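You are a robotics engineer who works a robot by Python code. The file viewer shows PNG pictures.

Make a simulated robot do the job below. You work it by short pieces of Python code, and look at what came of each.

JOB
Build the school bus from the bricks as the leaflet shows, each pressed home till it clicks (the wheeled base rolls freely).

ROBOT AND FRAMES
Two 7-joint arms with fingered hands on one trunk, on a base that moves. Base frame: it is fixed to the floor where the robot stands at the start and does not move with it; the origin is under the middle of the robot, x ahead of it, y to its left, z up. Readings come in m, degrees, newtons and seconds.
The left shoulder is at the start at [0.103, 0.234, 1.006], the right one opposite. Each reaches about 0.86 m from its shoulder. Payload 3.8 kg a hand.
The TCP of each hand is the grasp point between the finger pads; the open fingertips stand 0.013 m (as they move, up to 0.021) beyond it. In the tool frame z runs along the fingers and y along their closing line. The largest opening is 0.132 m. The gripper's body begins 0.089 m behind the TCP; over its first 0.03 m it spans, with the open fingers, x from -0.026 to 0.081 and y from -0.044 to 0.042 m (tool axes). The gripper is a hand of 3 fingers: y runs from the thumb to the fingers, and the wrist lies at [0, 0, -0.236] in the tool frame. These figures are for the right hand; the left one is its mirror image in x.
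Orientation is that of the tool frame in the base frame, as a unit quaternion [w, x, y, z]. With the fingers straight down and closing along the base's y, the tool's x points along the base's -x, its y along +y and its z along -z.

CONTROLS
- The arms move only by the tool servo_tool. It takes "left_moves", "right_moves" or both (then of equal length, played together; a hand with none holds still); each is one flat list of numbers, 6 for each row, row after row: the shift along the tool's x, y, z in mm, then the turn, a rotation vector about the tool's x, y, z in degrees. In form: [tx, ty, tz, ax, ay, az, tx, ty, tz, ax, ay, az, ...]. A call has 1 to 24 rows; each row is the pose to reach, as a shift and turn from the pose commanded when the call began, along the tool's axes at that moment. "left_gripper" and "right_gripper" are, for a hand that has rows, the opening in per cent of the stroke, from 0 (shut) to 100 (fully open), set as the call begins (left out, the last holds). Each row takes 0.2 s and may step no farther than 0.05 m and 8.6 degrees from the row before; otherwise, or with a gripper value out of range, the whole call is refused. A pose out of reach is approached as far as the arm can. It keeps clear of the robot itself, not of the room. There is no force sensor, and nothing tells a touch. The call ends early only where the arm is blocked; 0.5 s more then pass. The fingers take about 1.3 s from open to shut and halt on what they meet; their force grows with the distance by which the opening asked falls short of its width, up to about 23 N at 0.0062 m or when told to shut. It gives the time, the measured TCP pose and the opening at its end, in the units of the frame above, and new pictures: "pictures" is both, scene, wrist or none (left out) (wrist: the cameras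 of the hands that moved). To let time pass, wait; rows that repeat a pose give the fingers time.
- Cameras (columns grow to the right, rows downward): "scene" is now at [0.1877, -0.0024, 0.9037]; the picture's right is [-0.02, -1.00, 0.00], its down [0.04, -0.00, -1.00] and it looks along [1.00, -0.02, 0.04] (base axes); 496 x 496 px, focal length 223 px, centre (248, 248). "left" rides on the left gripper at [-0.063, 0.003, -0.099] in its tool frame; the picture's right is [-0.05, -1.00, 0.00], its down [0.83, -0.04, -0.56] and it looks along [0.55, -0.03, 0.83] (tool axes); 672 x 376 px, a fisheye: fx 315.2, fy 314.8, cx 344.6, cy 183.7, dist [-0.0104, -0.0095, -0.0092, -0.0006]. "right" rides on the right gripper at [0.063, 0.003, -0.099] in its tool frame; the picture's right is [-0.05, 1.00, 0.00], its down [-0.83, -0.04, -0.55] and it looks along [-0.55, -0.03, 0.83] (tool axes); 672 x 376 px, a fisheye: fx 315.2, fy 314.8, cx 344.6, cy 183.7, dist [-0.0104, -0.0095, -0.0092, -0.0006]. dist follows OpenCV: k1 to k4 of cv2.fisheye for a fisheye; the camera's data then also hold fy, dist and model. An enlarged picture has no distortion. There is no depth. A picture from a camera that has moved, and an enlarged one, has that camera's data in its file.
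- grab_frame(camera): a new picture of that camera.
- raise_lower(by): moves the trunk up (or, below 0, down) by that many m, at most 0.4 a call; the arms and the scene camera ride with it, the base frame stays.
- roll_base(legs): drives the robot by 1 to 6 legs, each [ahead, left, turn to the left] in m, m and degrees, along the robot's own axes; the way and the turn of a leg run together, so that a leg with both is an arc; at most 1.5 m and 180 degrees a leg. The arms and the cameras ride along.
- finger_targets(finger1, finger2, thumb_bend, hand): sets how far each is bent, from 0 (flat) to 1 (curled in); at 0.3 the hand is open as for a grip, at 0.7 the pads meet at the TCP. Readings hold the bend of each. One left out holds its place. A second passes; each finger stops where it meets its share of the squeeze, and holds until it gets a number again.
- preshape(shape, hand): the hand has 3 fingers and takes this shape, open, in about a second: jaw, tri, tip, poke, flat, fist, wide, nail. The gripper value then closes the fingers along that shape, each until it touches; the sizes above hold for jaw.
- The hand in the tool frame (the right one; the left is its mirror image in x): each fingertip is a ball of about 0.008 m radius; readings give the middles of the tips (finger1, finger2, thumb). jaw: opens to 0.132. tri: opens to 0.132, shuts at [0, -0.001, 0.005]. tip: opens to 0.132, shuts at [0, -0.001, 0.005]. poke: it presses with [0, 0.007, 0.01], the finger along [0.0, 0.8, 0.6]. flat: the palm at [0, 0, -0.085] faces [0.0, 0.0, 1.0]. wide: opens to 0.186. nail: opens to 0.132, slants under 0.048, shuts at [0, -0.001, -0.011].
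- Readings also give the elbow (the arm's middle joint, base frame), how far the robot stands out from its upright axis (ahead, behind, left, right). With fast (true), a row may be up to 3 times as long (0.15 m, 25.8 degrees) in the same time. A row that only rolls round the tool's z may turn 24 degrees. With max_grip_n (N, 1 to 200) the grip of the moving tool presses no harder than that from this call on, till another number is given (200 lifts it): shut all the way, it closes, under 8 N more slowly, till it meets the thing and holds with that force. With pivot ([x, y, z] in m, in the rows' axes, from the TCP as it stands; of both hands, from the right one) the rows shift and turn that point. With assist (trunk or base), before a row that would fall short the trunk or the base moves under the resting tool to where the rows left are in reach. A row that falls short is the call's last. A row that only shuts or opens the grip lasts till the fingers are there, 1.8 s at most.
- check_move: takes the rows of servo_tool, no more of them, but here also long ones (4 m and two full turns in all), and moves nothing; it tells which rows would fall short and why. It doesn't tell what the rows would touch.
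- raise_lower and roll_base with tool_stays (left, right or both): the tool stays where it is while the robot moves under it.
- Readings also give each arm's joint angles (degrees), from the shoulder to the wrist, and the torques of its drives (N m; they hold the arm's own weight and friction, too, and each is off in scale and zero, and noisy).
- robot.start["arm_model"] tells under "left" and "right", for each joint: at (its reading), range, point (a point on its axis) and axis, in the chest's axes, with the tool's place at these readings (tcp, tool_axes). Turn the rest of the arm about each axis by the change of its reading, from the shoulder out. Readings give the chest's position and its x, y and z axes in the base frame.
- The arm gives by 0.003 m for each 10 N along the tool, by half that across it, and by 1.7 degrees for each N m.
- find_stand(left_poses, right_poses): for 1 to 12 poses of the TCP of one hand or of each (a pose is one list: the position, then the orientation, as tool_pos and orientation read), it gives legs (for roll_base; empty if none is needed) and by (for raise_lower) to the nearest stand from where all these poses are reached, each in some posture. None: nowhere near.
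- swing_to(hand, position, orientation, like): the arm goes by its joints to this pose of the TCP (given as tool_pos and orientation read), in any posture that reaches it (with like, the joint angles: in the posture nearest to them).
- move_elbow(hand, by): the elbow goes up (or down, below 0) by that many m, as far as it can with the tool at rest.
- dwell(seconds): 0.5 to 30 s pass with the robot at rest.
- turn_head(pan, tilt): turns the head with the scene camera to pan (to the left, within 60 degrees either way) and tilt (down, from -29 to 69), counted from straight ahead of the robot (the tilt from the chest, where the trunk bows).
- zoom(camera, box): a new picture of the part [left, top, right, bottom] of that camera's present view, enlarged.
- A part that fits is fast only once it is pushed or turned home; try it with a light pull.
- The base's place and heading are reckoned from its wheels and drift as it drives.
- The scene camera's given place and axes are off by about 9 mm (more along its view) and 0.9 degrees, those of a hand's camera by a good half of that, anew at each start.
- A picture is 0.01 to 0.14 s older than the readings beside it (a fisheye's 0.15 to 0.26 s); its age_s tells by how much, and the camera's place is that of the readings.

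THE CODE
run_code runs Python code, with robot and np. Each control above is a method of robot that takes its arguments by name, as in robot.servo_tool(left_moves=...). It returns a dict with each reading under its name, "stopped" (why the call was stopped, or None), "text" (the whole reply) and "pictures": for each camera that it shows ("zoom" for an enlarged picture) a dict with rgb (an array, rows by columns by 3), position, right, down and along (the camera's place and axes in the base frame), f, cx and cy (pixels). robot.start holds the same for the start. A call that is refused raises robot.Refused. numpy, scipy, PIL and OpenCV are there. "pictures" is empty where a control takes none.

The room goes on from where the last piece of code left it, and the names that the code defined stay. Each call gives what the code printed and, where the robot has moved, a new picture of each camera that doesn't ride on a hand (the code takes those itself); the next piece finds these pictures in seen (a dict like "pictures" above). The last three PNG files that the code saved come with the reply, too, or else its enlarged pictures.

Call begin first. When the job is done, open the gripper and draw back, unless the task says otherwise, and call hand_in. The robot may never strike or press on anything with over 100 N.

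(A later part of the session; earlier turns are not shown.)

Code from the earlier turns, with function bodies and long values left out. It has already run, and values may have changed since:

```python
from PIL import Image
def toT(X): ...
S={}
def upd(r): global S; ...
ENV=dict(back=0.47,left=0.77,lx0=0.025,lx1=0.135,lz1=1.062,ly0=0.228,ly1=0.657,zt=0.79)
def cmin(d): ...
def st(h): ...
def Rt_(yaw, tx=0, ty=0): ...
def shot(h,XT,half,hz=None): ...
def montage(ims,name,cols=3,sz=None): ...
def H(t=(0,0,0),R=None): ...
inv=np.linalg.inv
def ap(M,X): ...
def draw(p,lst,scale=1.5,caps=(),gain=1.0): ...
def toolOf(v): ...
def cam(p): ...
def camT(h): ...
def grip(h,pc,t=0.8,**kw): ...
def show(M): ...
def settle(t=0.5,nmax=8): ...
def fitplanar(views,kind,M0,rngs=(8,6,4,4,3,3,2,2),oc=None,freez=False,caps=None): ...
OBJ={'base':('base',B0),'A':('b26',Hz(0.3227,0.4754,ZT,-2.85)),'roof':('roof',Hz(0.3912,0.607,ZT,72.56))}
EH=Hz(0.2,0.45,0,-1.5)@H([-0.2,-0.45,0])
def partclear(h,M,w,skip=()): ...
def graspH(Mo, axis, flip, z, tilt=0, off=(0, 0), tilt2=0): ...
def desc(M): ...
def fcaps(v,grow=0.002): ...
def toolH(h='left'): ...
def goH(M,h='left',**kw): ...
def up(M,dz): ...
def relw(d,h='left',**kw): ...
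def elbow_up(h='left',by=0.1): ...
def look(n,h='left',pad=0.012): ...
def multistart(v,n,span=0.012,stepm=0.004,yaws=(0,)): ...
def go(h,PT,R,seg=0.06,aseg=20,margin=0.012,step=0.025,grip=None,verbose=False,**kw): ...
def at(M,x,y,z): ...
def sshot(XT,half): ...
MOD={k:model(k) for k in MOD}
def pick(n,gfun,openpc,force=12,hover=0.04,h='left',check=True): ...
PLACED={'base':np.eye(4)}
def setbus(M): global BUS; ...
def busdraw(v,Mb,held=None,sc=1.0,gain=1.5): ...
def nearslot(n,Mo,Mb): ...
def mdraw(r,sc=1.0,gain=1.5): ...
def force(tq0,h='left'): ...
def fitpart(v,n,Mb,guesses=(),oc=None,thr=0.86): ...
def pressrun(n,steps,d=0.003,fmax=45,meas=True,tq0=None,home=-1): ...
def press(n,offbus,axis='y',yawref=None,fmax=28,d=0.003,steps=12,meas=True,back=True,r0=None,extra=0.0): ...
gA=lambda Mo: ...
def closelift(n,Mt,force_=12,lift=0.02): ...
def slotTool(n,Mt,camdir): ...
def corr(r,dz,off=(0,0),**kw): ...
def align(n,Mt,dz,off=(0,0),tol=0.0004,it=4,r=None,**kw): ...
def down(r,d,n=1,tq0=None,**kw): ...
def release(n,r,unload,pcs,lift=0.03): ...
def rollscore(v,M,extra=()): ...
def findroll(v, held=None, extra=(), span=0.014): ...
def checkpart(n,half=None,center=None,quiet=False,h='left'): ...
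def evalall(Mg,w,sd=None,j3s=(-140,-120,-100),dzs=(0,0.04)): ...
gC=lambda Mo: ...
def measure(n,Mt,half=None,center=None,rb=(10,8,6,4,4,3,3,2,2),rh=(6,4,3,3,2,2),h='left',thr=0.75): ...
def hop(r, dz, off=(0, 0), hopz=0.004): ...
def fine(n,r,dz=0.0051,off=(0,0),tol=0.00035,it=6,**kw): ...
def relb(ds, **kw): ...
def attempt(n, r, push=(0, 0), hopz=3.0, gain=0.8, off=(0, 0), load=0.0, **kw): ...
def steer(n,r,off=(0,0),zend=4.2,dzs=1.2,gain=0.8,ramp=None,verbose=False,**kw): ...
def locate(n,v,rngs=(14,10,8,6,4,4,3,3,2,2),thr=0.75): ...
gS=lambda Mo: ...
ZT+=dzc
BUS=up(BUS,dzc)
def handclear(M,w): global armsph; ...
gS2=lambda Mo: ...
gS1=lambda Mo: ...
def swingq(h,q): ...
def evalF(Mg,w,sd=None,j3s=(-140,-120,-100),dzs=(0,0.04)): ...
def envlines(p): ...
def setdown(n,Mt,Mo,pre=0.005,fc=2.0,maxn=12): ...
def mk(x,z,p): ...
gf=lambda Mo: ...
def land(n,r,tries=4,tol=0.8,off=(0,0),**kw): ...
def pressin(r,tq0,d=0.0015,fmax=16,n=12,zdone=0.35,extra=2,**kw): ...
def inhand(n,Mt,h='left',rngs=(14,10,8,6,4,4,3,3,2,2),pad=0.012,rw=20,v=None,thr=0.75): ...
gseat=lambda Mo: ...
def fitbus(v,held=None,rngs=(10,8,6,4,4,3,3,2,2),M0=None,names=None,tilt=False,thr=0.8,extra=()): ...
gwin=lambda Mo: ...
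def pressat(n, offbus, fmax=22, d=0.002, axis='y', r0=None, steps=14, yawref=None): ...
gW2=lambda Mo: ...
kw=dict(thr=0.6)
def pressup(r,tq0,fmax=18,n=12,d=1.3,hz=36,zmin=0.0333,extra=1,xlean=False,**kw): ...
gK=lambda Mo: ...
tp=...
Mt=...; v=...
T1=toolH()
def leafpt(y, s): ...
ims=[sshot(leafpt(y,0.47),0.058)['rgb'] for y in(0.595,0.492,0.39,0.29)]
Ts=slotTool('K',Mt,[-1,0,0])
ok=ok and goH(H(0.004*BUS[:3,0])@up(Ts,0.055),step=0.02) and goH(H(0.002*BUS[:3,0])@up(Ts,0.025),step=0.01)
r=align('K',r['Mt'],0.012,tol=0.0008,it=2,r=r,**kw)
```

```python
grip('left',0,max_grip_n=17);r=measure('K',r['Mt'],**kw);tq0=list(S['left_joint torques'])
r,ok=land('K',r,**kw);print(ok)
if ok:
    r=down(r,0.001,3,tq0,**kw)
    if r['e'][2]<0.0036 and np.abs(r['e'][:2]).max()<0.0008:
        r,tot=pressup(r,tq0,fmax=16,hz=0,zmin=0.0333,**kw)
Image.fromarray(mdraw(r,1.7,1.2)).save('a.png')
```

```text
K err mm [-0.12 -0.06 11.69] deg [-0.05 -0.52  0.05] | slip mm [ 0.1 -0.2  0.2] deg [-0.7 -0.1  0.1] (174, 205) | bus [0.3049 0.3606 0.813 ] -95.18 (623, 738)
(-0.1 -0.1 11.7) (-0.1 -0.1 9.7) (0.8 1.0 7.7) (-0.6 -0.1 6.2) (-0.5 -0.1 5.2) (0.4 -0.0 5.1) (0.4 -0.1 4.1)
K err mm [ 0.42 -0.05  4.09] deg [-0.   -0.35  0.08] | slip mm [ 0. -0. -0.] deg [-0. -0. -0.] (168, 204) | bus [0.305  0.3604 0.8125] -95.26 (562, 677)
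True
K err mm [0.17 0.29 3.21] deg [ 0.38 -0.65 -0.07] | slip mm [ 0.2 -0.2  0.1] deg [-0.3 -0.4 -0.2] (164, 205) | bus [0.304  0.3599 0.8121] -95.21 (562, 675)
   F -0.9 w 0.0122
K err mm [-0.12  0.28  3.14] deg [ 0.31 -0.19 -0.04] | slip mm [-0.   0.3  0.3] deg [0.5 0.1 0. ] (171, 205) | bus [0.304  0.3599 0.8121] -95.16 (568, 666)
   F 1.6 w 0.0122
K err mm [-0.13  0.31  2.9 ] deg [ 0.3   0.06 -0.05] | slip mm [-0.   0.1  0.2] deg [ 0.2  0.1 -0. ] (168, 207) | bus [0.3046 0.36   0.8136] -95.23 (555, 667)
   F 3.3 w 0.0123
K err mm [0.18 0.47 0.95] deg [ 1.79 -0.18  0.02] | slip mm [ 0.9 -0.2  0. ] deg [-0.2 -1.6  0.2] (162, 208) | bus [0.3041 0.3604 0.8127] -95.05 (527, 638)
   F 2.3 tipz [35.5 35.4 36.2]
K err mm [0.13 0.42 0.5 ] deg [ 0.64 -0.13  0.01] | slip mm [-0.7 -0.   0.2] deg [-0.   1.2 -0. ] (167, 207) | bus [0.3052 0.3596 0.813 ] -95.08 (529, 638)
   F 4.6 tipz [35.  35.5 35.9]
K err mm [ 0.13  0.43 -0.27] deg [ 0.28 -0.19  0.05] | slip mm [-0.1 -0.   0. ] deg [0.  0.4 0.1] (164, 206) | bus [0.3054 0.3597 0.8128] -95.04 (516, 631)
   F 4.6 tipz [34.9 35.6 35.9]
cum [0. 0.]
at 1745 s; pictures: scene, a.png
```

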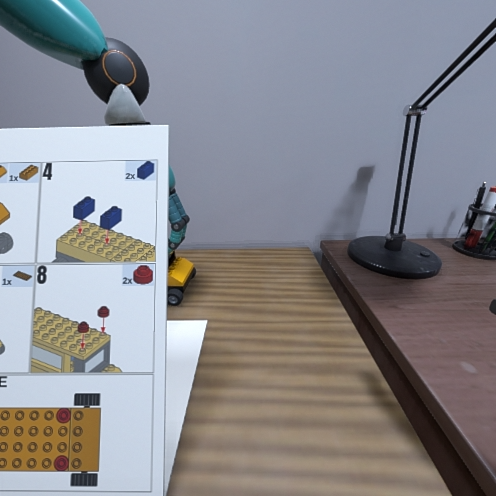

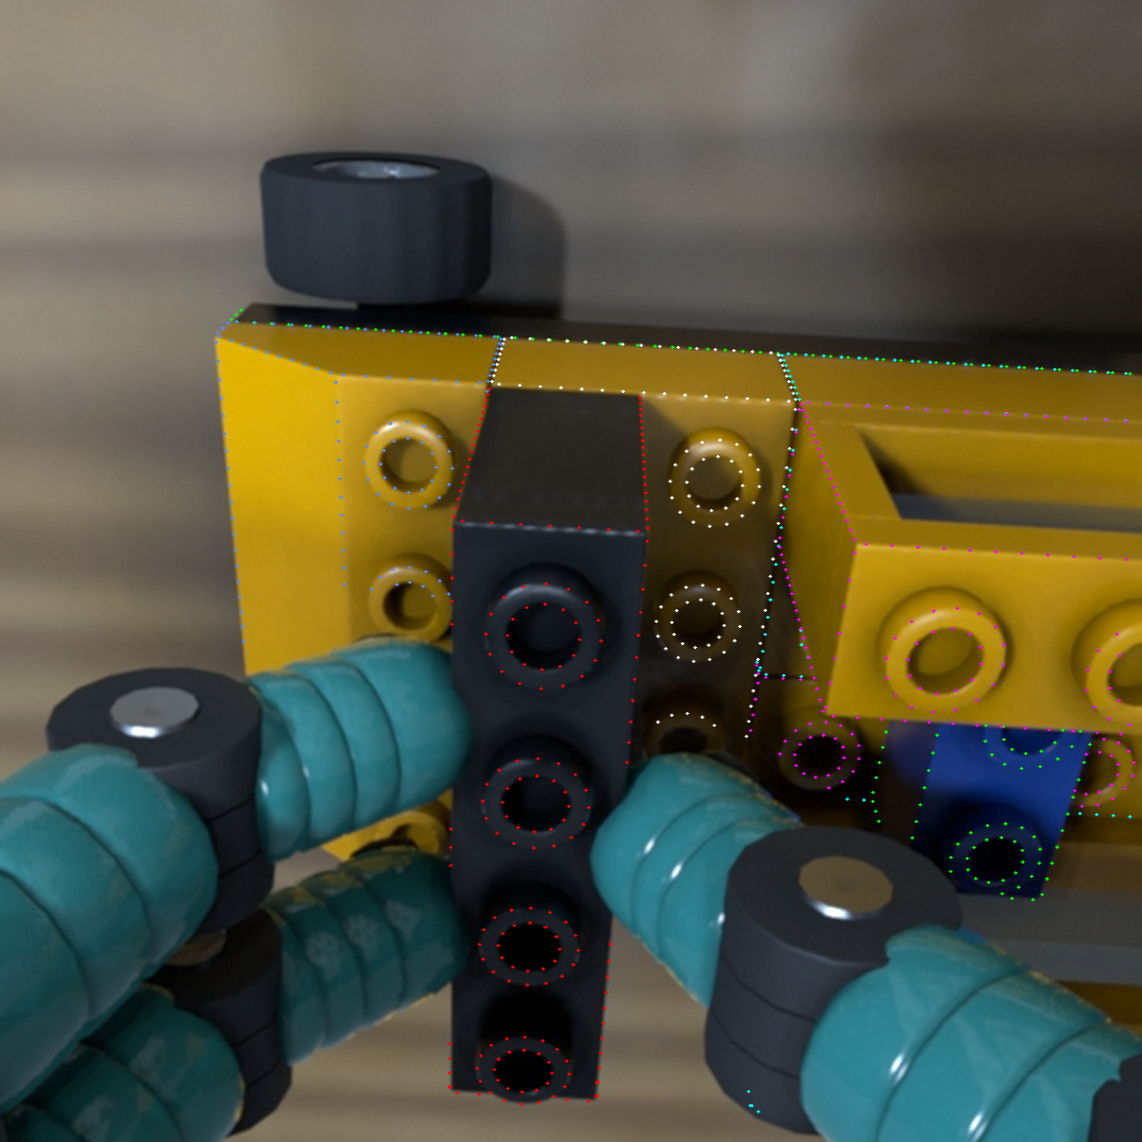

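```python
r=down(r,0.0015,3,tq0,**kw)
r=release('K',r,0.006,(14,18),lift=0.022)
PLACED['K']=inv(r['Mb'])@r['L'];setbus(BUS)
grip('left',0,max_grip_n=23)
pressat('K',(0,0.008),fmax=17);pressat('K',(0,-0.008),fmax=17)
relb([[0,0,6]]);grip('left',45);r=checkpart('K')
Image.fromarray(mdraw(r,1.7,1.2)).save('a.png')
```

```text
K err mm [ 0.1   0.46 -0.34] deg [ 0.24 -0.22  0.  ] | slip mm [-0.1 -0.   0.2] deg [0. 0. 0.] (162, 207) | bus [0.3045 0.359  0.8127] -95.04 (521, 639)
   F 5.8 w 0.0125
K err mm [ 0.13  0.42 -0.27] deg [ 0.26 -0.19  0.08] | slip mm [-0.1 -0.   0.5] deg [0.1 0.1 0.1] (158, 207) | bus [0.3054 0.3599 0.8124] -95.0 (518, 637)
   F 7.7 w 0.0124
K err mm [ 0.22  0.41 -0.26] deg [ 0.3  -0.36 -0.02] | slip mm [ 0.  -0.1  0.1] deg [-0.1  0.1 -0.1] (166, 207) | bus [0.3055 0.3584 0.8127] -95.03 (521, 637)
   F 9.5 w 0.0124
K err mm [ 0.12  0.44 -0.3 ] deg [ 0.26 -0.21  0.06] | slip mm [ 0.2  0.1 -0.9] deg [ 0.1 -0.1  0. ] (159, 206) | bus [0.3057 0.3601 0.8121] -94.96 (529, 641)
K seat(bus axes) mm [-0.06  1.22 -0.98] deg [ 0.79 -0.01  0.17] (182, 228) | bus [0.3054 0.3603 0.813 ] -94.98 (652, 781)
corr [0.1 0.6 5.3] (1381, 1736)
[(-0.2, np.float64(3.2)), (-0.6, np.float64(1.1)), (-0.6, np.float64(-0.2)), (3.2, np.float64(-0.2)), (6.9, np.float64(-0.7)), (10.5, np.float64(-0.8)), (14.1, np.float64(-1.6)), (16.8, np.float64(-0.9)), (21.2, np.float64(-1.7))] [ 0.001   0.0032 -0.0006  0.0036 -0.002   0.0015]
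corr [ 0.7 -0.1  5.8] (1167, 1431)
[(0.0, np.float64(3.4)), (0.1, np.float64(-0.3)), (3.5, np.float64(-1.4)), (6.9, np.float64(-1.3)), (8.3, np.float64(-1.3)), (12.4, np.float64(-1.5)), (15.6, np.float64(-2.1)), (18.1, np.float64(-2.3))] [ 0.      0.0029 -0.0006  0.0022 -0.002   0.0015]
K seat(bus axes) mm [ 0.09  1.11 -0.93] deg [ 0.7  -0.28 -0.01] (178, 229) | bus [0.3046 0.3611 0.8126] -94.89 (786, 941)
at 1815 s; pictures: scene, a.png
```

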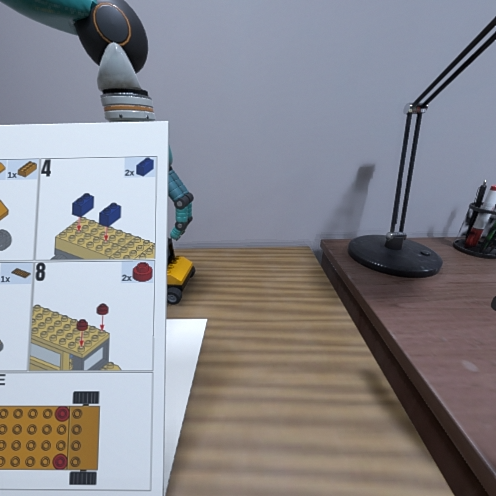

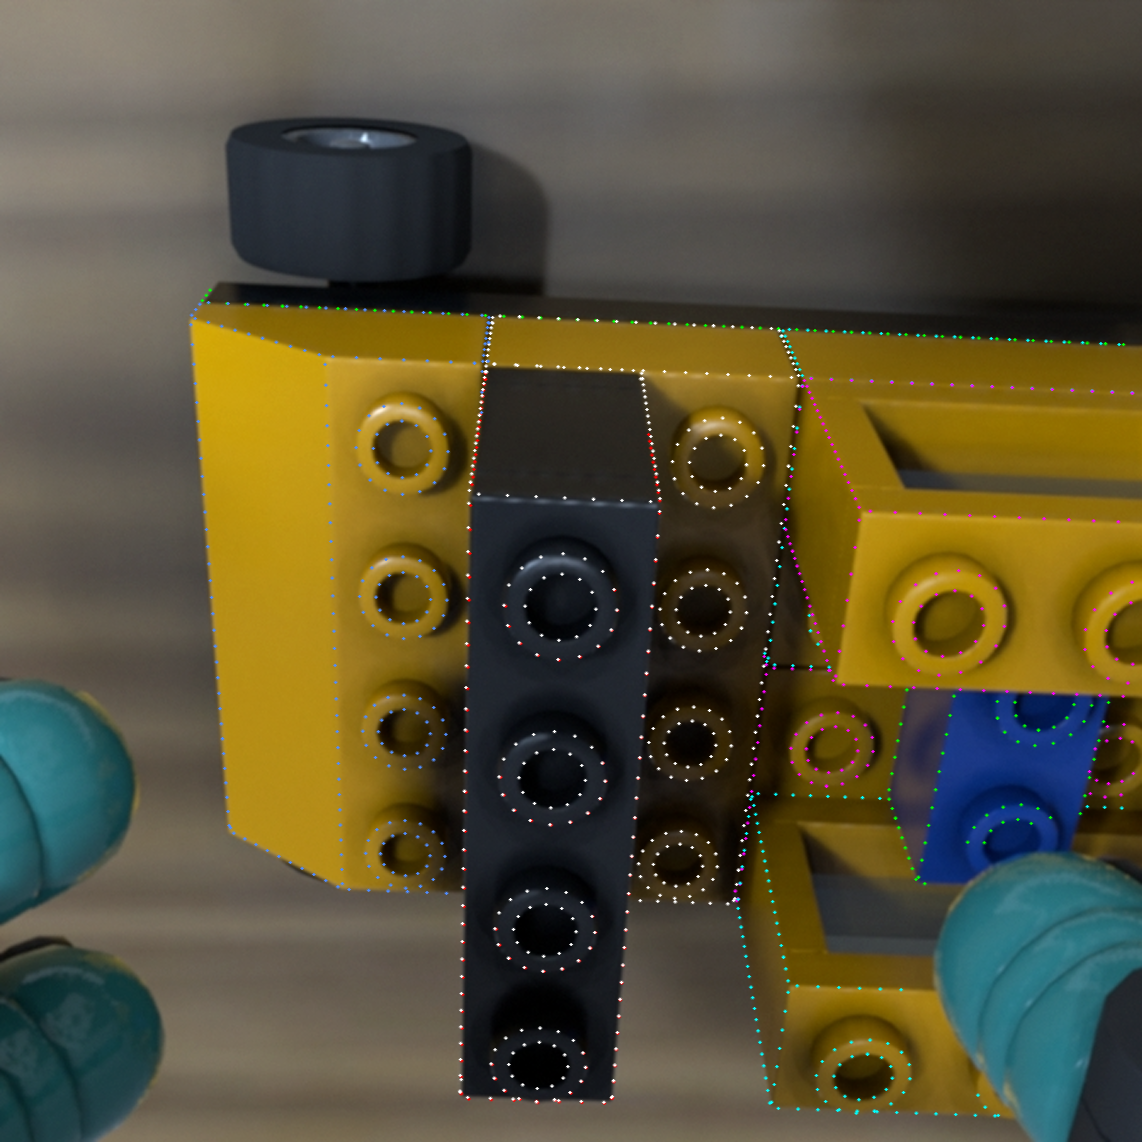

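```python
T1=toolH();grip('left',70)
ok=goH(at(T1,0.31,0.30,0.96)) and go('left',[0.31,0.29,0.96],Rt_(-96,0,0));elbow_up()
ok=ok and go('left',[0.298,0.26,0.93],Rt_(-96,0,28)) and go('left',[0.298,0.255,0.89],Rt_(-96,0,28),step=0.015);settle();st('left');print(cmin(partclear('left',toolH(),S['left_width'])))
v=shot('left',ap(BUS,np.array([[0.04,0,0.035]]))[0],0.05,0.035);Mb,qb=fitbus(v,tilt=True);print(show(Mb),qb)
montage([np.clip(v['rgb']*1.3,0,255).astype(np.uint8),busdraw(v,Mb,None,1.4,1.3)],'a.png',2,940)
ok=ok and go('left',[0.30,0.27,0.96],Rt_(-96,0,10)) and go('left',[0.33,0.36,0.97],Rt_(-50)) and go('left',[0.335,0.375,0.95],Rt_(-5,-18,0)) and go('left',[0.338,0.375,0.915],Rt_(-5,-18,0),step=0.015);settle();st('left');print(cmin(partclear('left',toolH(),S['left_width'])))
v=shot('left',ap(BUS,np.array([[-0.012,0.02,0.035]]))[0],0.075,0.03);Mb,qb=fitbus(v,tilt=True);print(show(Mb),qb)
montage([np.clip(v['rgb']*1.3,0,255).astype(np.uint8),busdraw(v,Mb,None,1.4,1.3)],'b.png',2,940)
```

```text
left T [0.3086 0.2905 0.9583] z [-0.002  0.001 -1.   ] yaw -96.5 elb [0.142 0.472 1.362] w 0.0915 q [139.4, 59.6, -143.8, 96.9, 131.8, -52.5, 45.2] ('leaf', 0.065)
left T [0.2976 0.2564 0.8882] z [ 0.006  0.47  -0.883] yaw -95.5 elb [0.186 0.366 1.263] w 0.0915 q [118.8, 40.1, -124.0, 81.2, 111.9, -79.1, 66.8] ('leaf', 0.086)
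('K', 0.044)
xyz [0.3057 0.3612 0.8127] yaw -95.00 tilt(zaxis) [-0.05 -0.06] (641, 915)
left T [0.3389 0.3756 0.9132] z [-0.307  0.001 -0.952] yaw -4.7 elb [0.178 0.518 1.254] w 0.0915 q [111.2, 66.9, -119.1, 71.5, 130.6, -79.2, 118.3] ('back', 0.019)
('W2', 0.024)
xyz [0.3054 0.3608 0.8122] yaw -94.95 tilt(zaxis) [-0.12  0.07] (1069, 1428)
at 1842 s; pictures: scene, a.png, b.png
```

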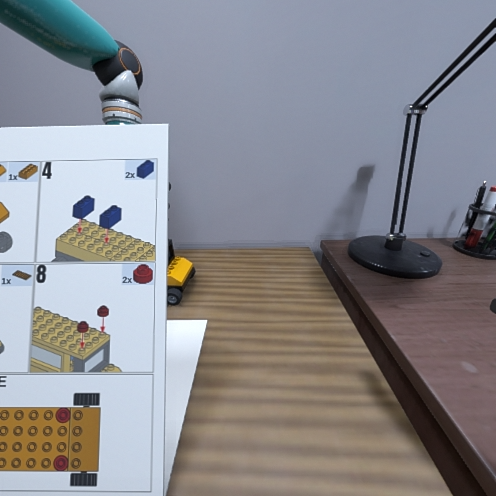

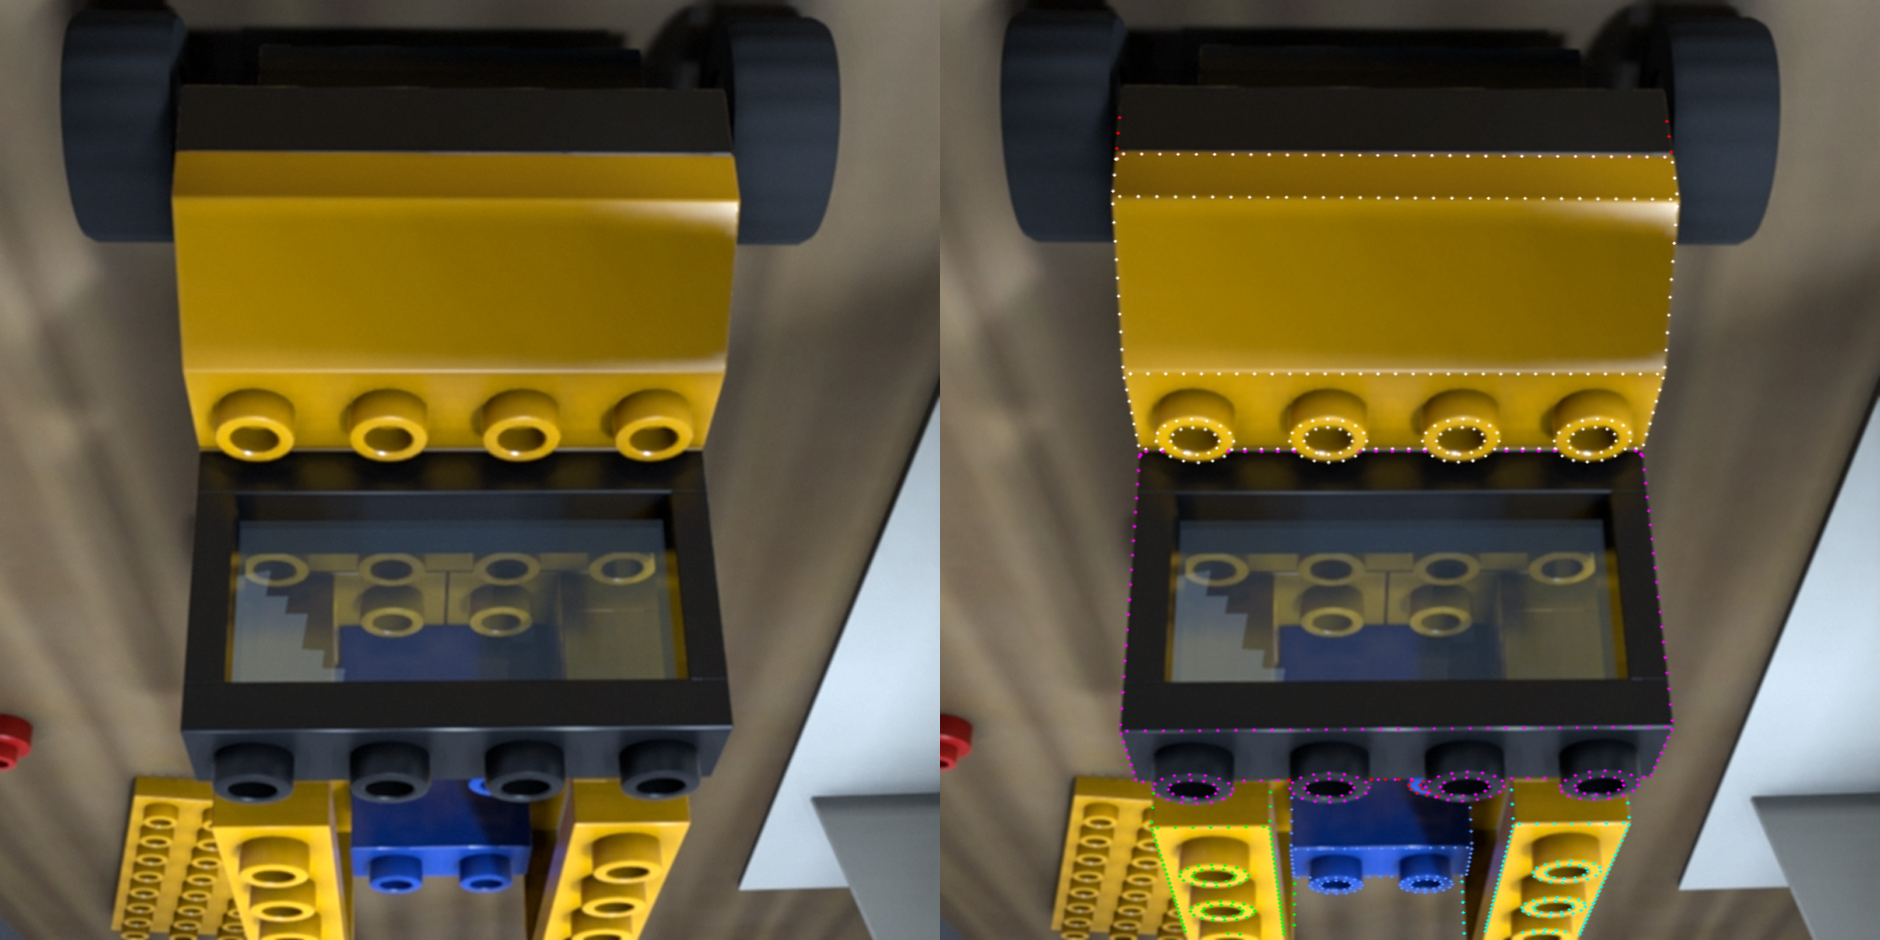

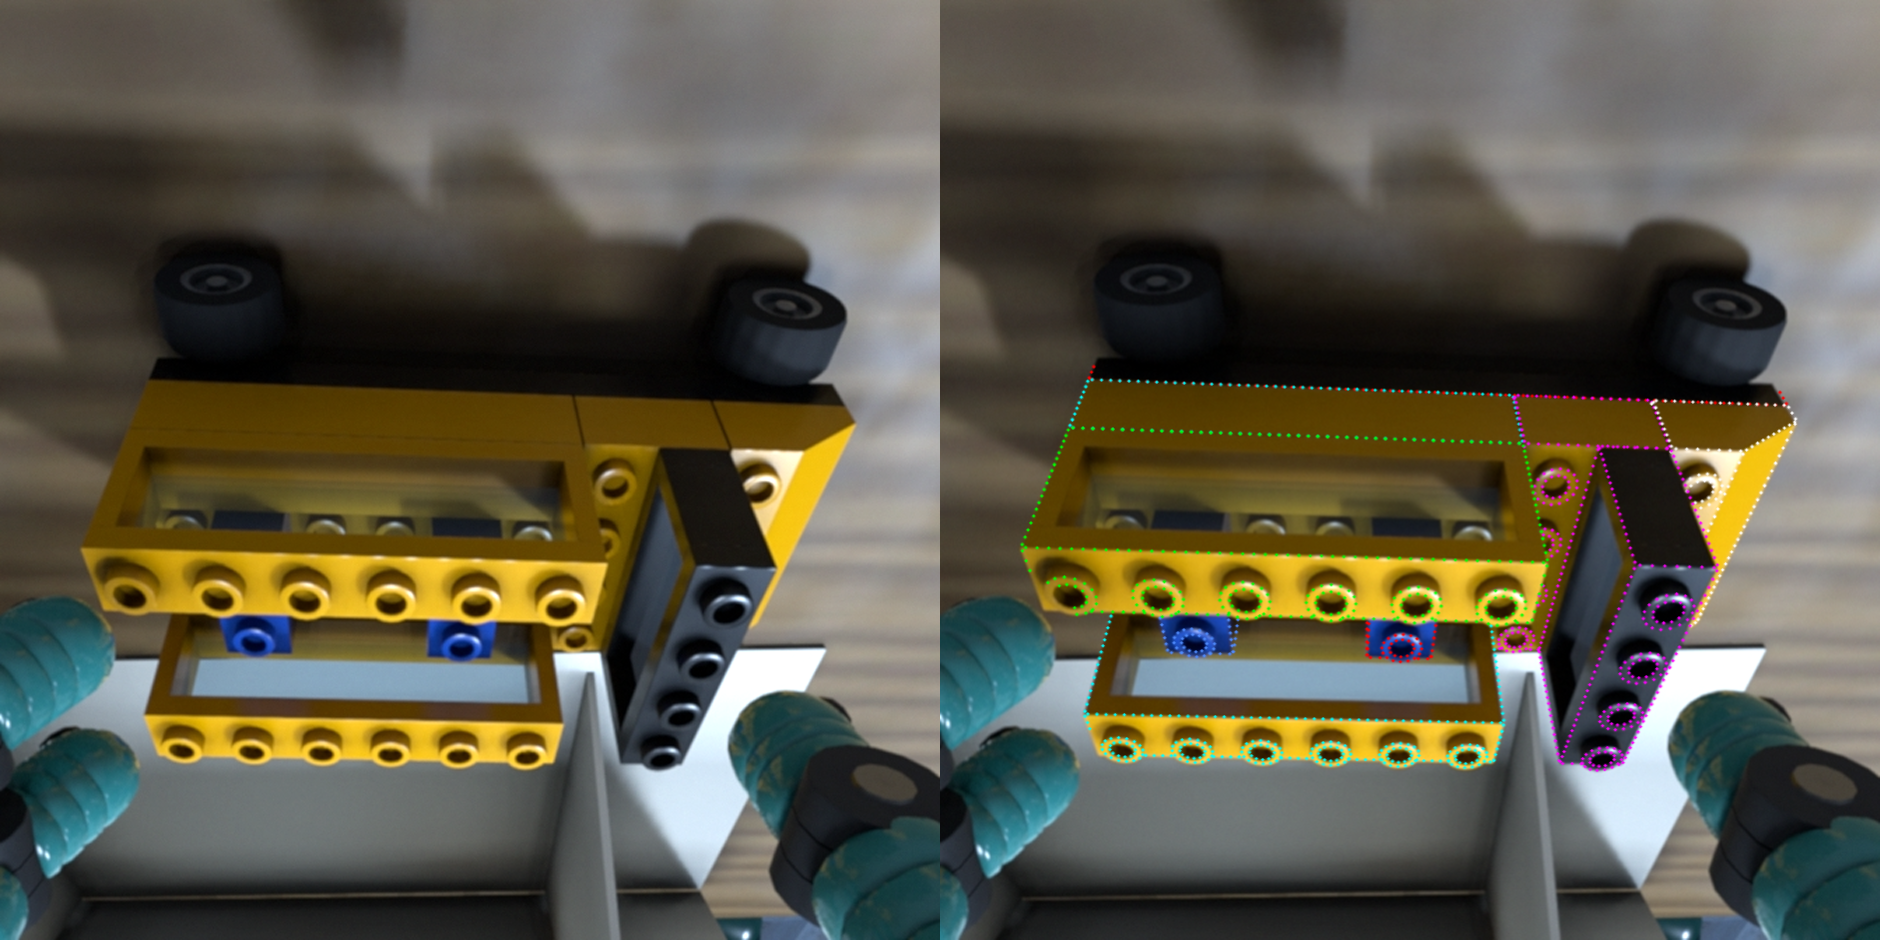

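```python
groof=lambda Mo,z=0.0125:graspH(Mo,'y',-1,z,0,off=(-0.022,0),tilt2=-0.6)
Gq=groof(OBJ['roof'][1]);print(desc(Gq),cmin(partclear('left',Gq,0.078,['roof'])),evalF(Gq,0.078))
ok=go('left',[0.33,0.385,0.97],Rt_(-5,-10,0)) and go('left',[0.33,0.43,0.97],Rt_(-50)) and goH(at(Gq,0.37,0.54,0.93));elbow_up()
grip('left',58,max_grip_n=10);print(S['left_width'])
ok=ok and goH(up(Gq,0.05),step=0.02);settle();st('left')
v=look('roof');M=multistart(v,'roof',0.004);OBJ['roof']=('roof',H([0,0,ZT-M[2,3]])@M)
Image.fromarray(draw(v,[(MOD['roof'],inv(cam(v))@M)],1.5,gain=1.2)).save('a.png')
```

```text
p [0.3837 0.591  0.7976] z [ 0.01 -0.   -1.  ] cam side [-0.3  -0.96 -0.  ] ('R2', 0.042) [(-140, (0.034, 'back'), [102, 78, -140, 67, 138, -46, -13]), (-120, (0.034, 'back'), [92, 82, -120, 68, 124, -51, -6]), (-100, (0.034, 'back'), [80, 84, -100, 68, 113, -57, -2])]
left T [0.3702 0.5383 0.9308] z [ 0.011 -0.002 -1.   ] yaw -106.7 elb [0.108 0.607 1.301] w 0.0915 q [132.7, 86.0, -147.9, 82.2, 124.9, -59.6, 3.4] ('back', 0.043)
0.0764
left T [0.3849 0.5908 0.8471] z [ 0.013 -0.003 -1.   ] yaw -107.2 elb [0.129 0.62  1.236] w 0.0764 q [104.8, 86.2, -128.1, 71.2, 124.5, -55.4, -5.9] ('back', 0.032)
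roof xyz [0.3882 0.6115 0.7804] yaw 72.71 tilt(zaxis) [0. 0.] [(1054, 1113)]
at 1858 s; pictures: scene, a.png
```

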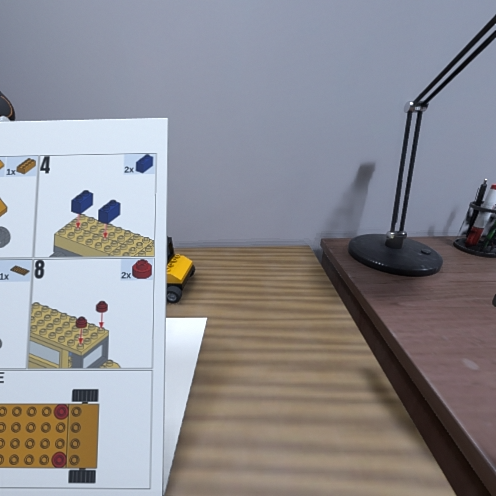

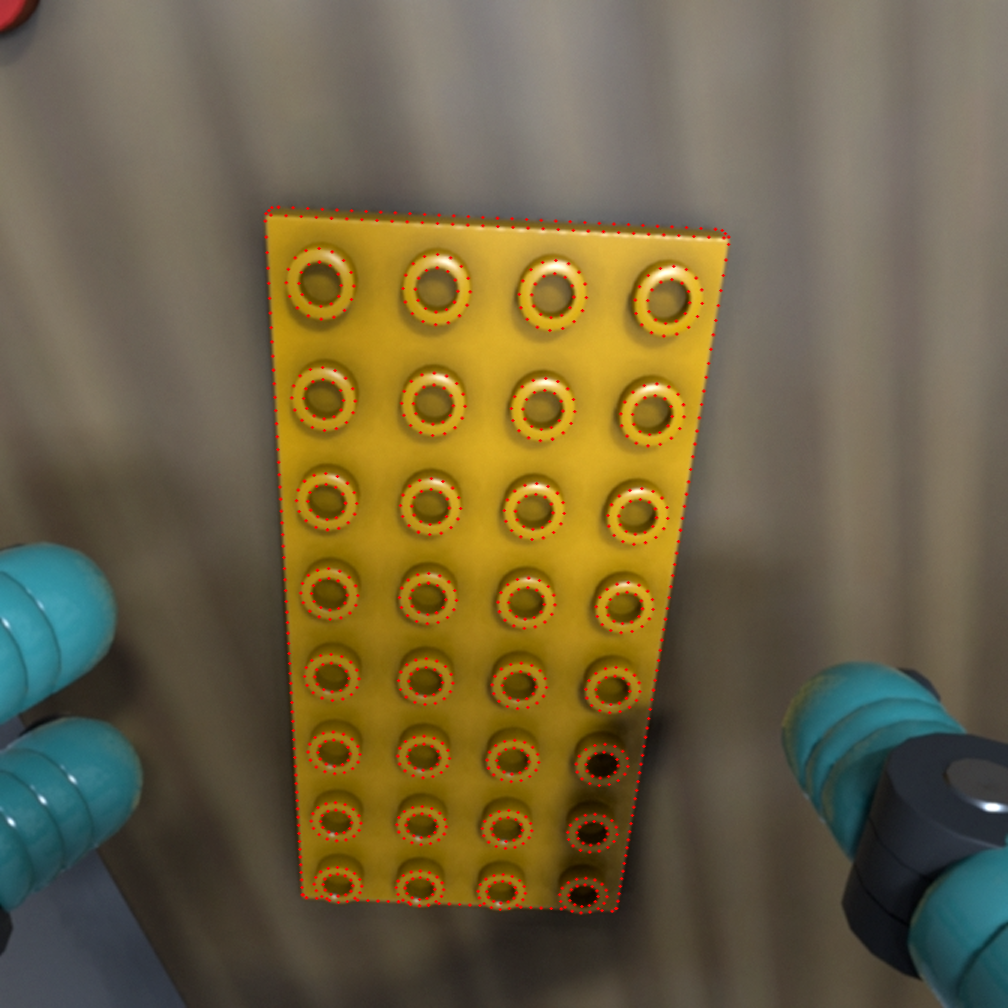

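```python
Mt,v=pick('roof',groof,58);tq0=list(S['left_joint torques'])
for i in range(9):
    relw([0,0,-0.001],step=0.001);settle();v=look('roof');M=fitplanar([v],'roof',OBJ['roof'][1],rngs=(10,6,4,3,2,2),freez=True,caps=fcaps)[0];Mt=inv(toolOf(v))@M
    tp=ap(inv(Mt),np.array(S['left_fingertips']));F=force(tq0);print(F,(tp*1000).round(1).tolist())
    if F>2.0 or tp[:,2].mean()<0.0065: break
montage([draw(v,[(MOD['roof'],inv(camT('left'))@Mt)],1.5,gain=1.2)],'a.png')
```

```text
roof xyz [0.3882 0.6115 0.7804] yaw 72.72 tilt(zaxis) [0. 0.] shift mm [-0.   0.   0.3] [(1050, 1113)]
parts ('R2', 0.041)
left T [0.3808 0.5911 0.7975] z [ 0.013 -0.003 -1.   ] yaw -107.2 elb [0.133 0.614 1.21 ] w 0.0764 q [92.9, 82.4, -121.5, 68.2, 124.5, -50.9, -6.3] ('back', 0.036)
roof xyz [0.3885 0.6121 0.7808] yaw 72.80 tilt(zaxis) [0. 0.] shift mm [0.2 0.5 0.7] [(1035, 1107)]
err in tool mm [-0.24  0.34 -0.28] [0.04 0.01 0.03]
0.5 [[-33.9, -45.8, 11.8], [-9.2, -45.2, 12.2], [-22.3, 47.8, 11.4]]
0.5 [[-33.9, -45.8, 11.8], [-9.2, -45.2, 12.2], [-22.2, 47.8, 11.4]]
0.2 [[-33.9, -45.8, 10.8], [-9.2, -45.2, 11.2], [-22.3, 47.8, 10.4]]
0.3 [[-34.0, -45.8, 9.8], [-9.3, -45.2, 10.2], [-22.3, 47.8, 9.4]]
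1.4 [[-34.0, -45.7, 8.7], [-9.3, -45.1, 9.1], [-22.3, 47.9, 8.3]]
2.8 [[-34.6, -46.7, 8.5], [-9.9, -46.1, 8.9], [-22.8, 47.4, 8.0]]
at 1870 s; pictures: scene, a.png
```

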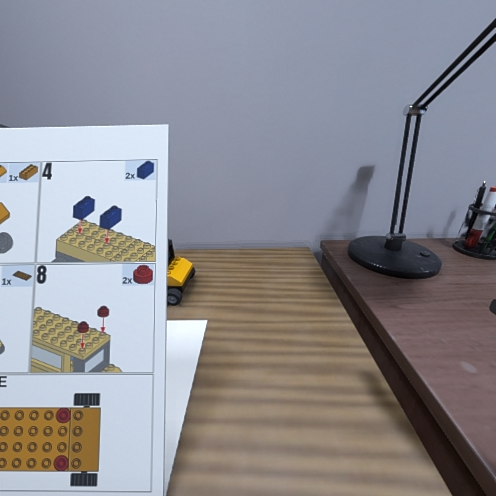

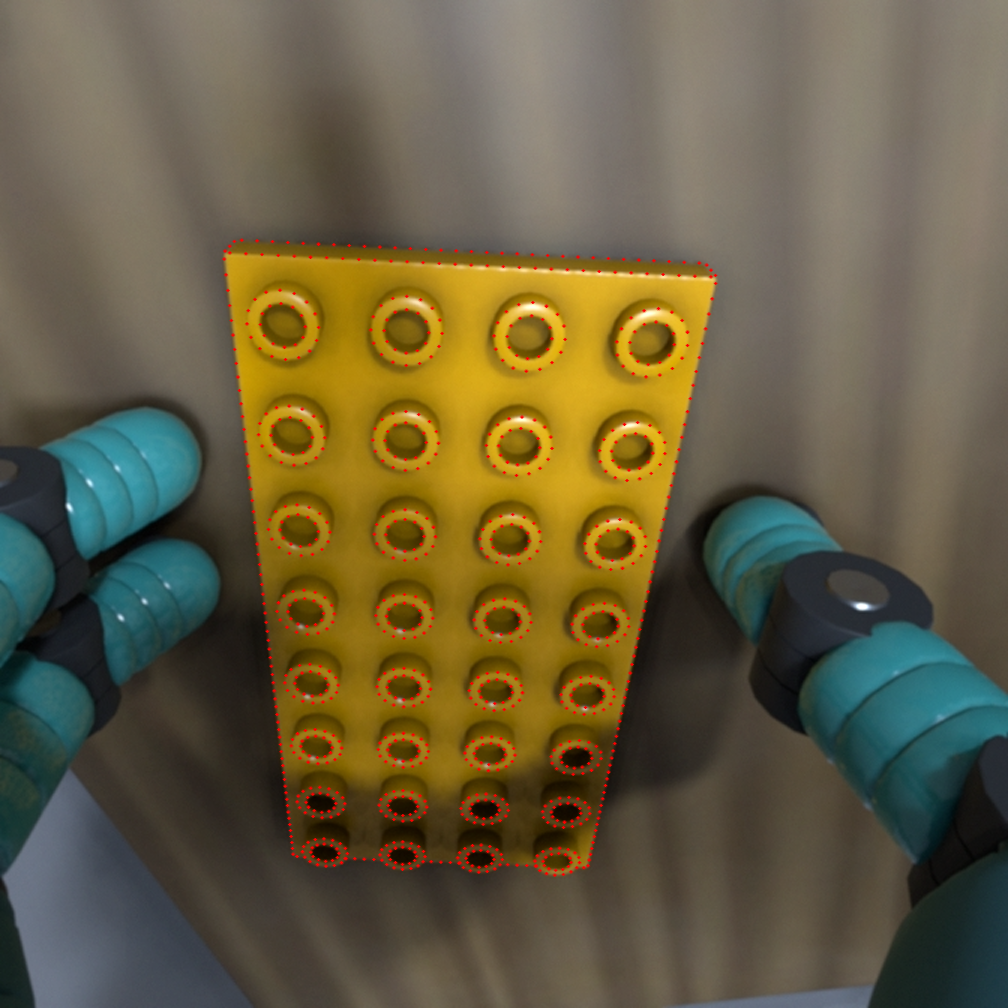

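```python
grip('left',0,max_grip_n=12);print(S['left_width'],force(tq0))
Mt,vb=inhand('roof',Mt,rw=5);print((ap(inv(Mt),np.array(S['left_fingertips']))*1000).round(1).tolist())
relw([0,0,0.008],step=0.002);settle();Mt,vb=inhand('roof',Mt,rw=5);print(S['left_width'],(ap(inv(Mt),np.array(S['left_fingertips']))*1000).round(1).tolist())
upd(robot.dwell(seconds=3));Mt,vb=inhand('roof',Mt,rw=5);print(S['left_width'],(ap(inv(Mt),np.array(S['left_fingertips']))*1000).round(1).tolist())
montage([draw(vb,[(MOD['roof'],inv(camT('left'))@Mt)],1.5,gain=1.2)],'a.png')
```

```text
0.0575 3.3
inhand roof d mm [ 0.34  0.96 -0.45] deg [-0.2  -0.14 -0.49] (1011, 1064) | world xyz [0.3873 0.6133 0.7805] yaw 72.32 tilt(zaxis) [-0.18 -0.07]
[[-34.2, -37.4, 8.8], [-11.4, -38.2, 8.7], [-22.3, 37.9, 9.0]]
inhand roof d mm [ 0.91  0.01 -5.28] deg [-1.8  -2.96 -0.54] (465, 941) | world xyz [0.388  0.6127 0.7838] yaw 71.77 tilt(zaxis) [-2.81 -2.37]
0.0412 [[-34.3, -29.5, 14.3], [-10.7, -29.1, 12.9], [-23.6, 25.5, 18.1]]
inhand roof d mm [-0.47  0.87 -2.86] deg [1.93 2.96 0.67] (886, 937) | world xyz [0.3871 0.6126 0.7809] yaw 72.39 tilt(zaxis) [-0.06 -0.15]
0.0412 [[-35.0, -29.4, 16.4], [-11.4, -29.3, 16.2], [-23.8, 25.6, 18.9]]
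at 1878 s; pictures: scene, a.png
```

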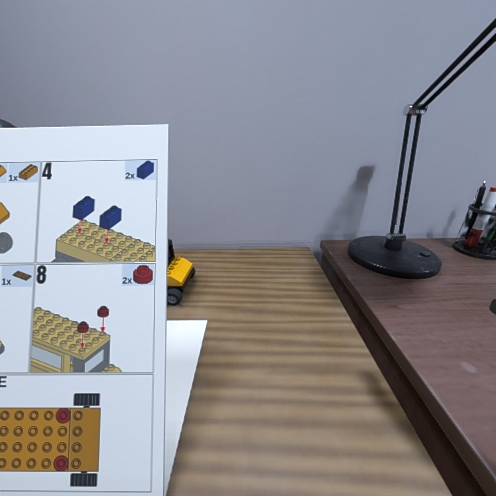

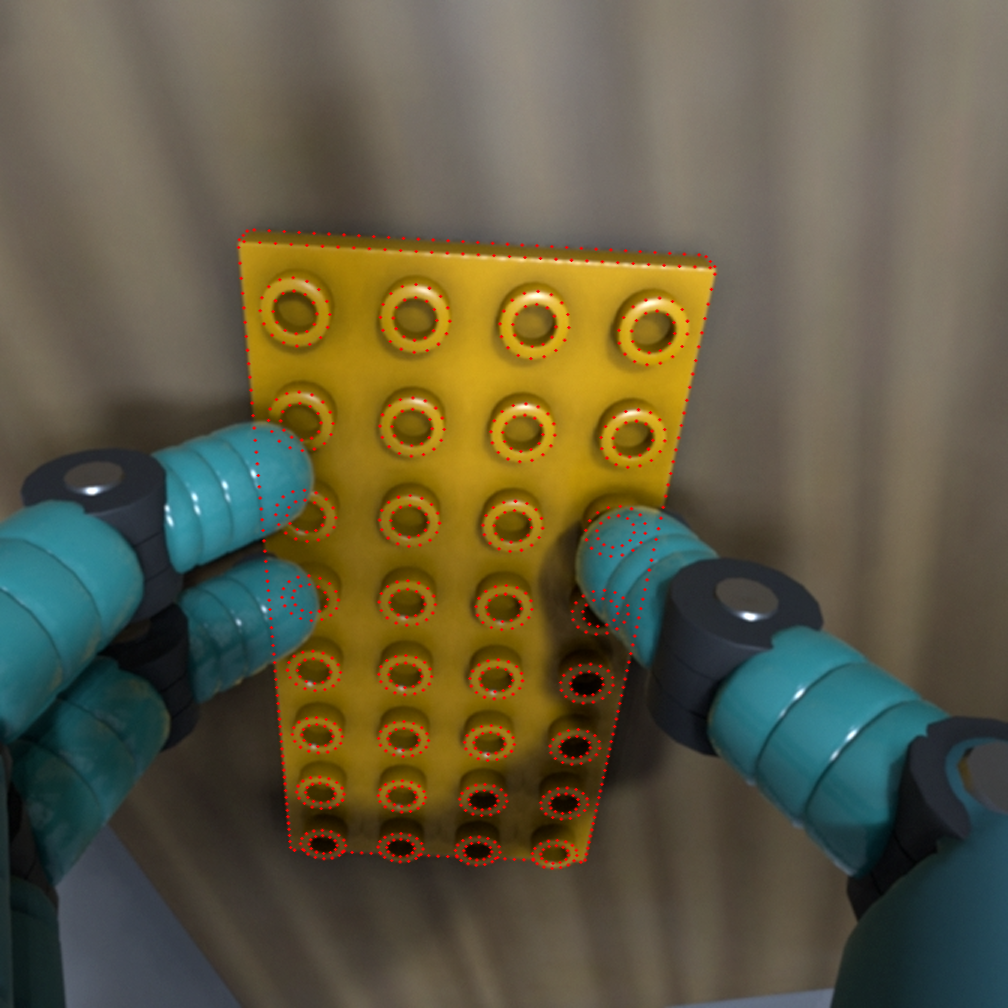

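```python
relw([0,0,0.04],step=0.006);settle();grip('left',58)
v=look('roof');M=multistart(v,'roof',0.004);OBJ['roof']=('roof',H([0,0,ZT-M[2,3]])@M)
T1=toolH();ok=goH(at(T1,0.37,0.52,0.96));elbow_up()
ok=ok and go('left',[0.33,0.33,0.99],Rt_(-150)) and go('left',[0.28,0.14,0.99],Rt_(-190));elbow_up()
p=robot.grab_frame(camera='scene')['pictures']['scene'];cs=toT(p['position']);print(cs)
ok=ok and go('left',[0.17,0.10,cs[2]+0.005],Rt_(-200));settle();st('left')
ims=[]
z=sshot(toolH()[:3,3]+[0,0,0.015],0.065);ims.append(z['rgb']);print('jaw',S['left_width'],S['left_fingertips'])
upd(robot.preshape(shape='nail',hand='left'));print(S['left_width'],S['left_fingertips'])
for pc in(60,52,45,36,15):
    grip('left',pc);print(pc,S['left_width'],S['left_fingertips'],{k:S[k] for k in S if 'left' in k and 'bend' in k})
    ims.append(sshot(toolH()[:3,3]+[0,0,0.015],0.065)['rgb'])
montage(ims,'a.png',3,660)
```

```text
roof xyz [0.3873 0.6141 0.7808] yaw 72.39 tilt(zaxis) [0. 0.] [(1057, 1111)]
left T [0.3717 0.5208 0.9608] z [ 0.007 -0.004 -1.   ] yaw -107.1 elb [0.109 0.611 1.304] w 0.0763 q [135.2, 86.4, -144.1, 82.7, 122.8, -65.2, 6.3] ('back', 0.046)
left T [0.2796 0.1411 0.9922] z [ 0.  0. -1.] yaw 170.3 elb [0.11  0.334 1.386] w 0.0763 q [147.7, 34.9, -146.7, 86.8, 155.8, -52.9, -48.3] ('leaf', 0.088)
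[-0.0498  0.179   1.0258]
left T [0.1693 0.0974 1.0324] z [ 0.002 -0.006 -1.   ] yaw 159.9 elb [0.103 0.36  1.402] w 0.0763 q [148.9, 40.9, -123.8, 100.2, 137.5, -59.2, -29.7] ('leaf', 0.082)
jaw 0.0763 [[-0.0117, 0.0461, 0.0048], [0.0119, 0.0462, 0.0056], [-0.0003, -0.0476, 0.0043]]
0.1288 [[-0.0118, 0.0734, 0.0062], [0.0121, 0.073, 0.0055], [-0.0001, -0.0734, 0.0043]]
60 0.0785 [[-0.0119, 0.0477, 0.0053], [0.0119, 0.0468, 0.0054], [0.0002, -0.048, 0.0048]] {'left_bend': [0.46, 0.46, 0.47]}
52 0.069 [[-0.0122, 0.0423, 0.0025], [0.0125, 0.0418, 0.0034], [-0.0003, -0.0433, 0.0014]] {'left_bend': [0.5, 0.5, 0.46]}
45 0.0599 [[-0.0114, 0.0379, -0.0026], [0.0119, 0.0373, -0.0029], [0.0, -0.0379, -0.0036]] {'left_bend': [0.53, 0.54, 0.42]}
36 0.0486 [[-0.0116, 0.0319, -0.0113], [0.0119, 0.0324, -0.0117], [0.0, -0.0336, -0.0122]] {'left_bend': [0.59, 0.59, 0.42]}
15 0.0191 [[-0.0119, 0.018, -0.012], [0.0124, 0.0184, -0.0107], [-0.0001, -0.0196, -0.0116]] {'left_bend': [0.7, 0.7, 0.53]}
at 1920 s; pictures: scene, a.png
```

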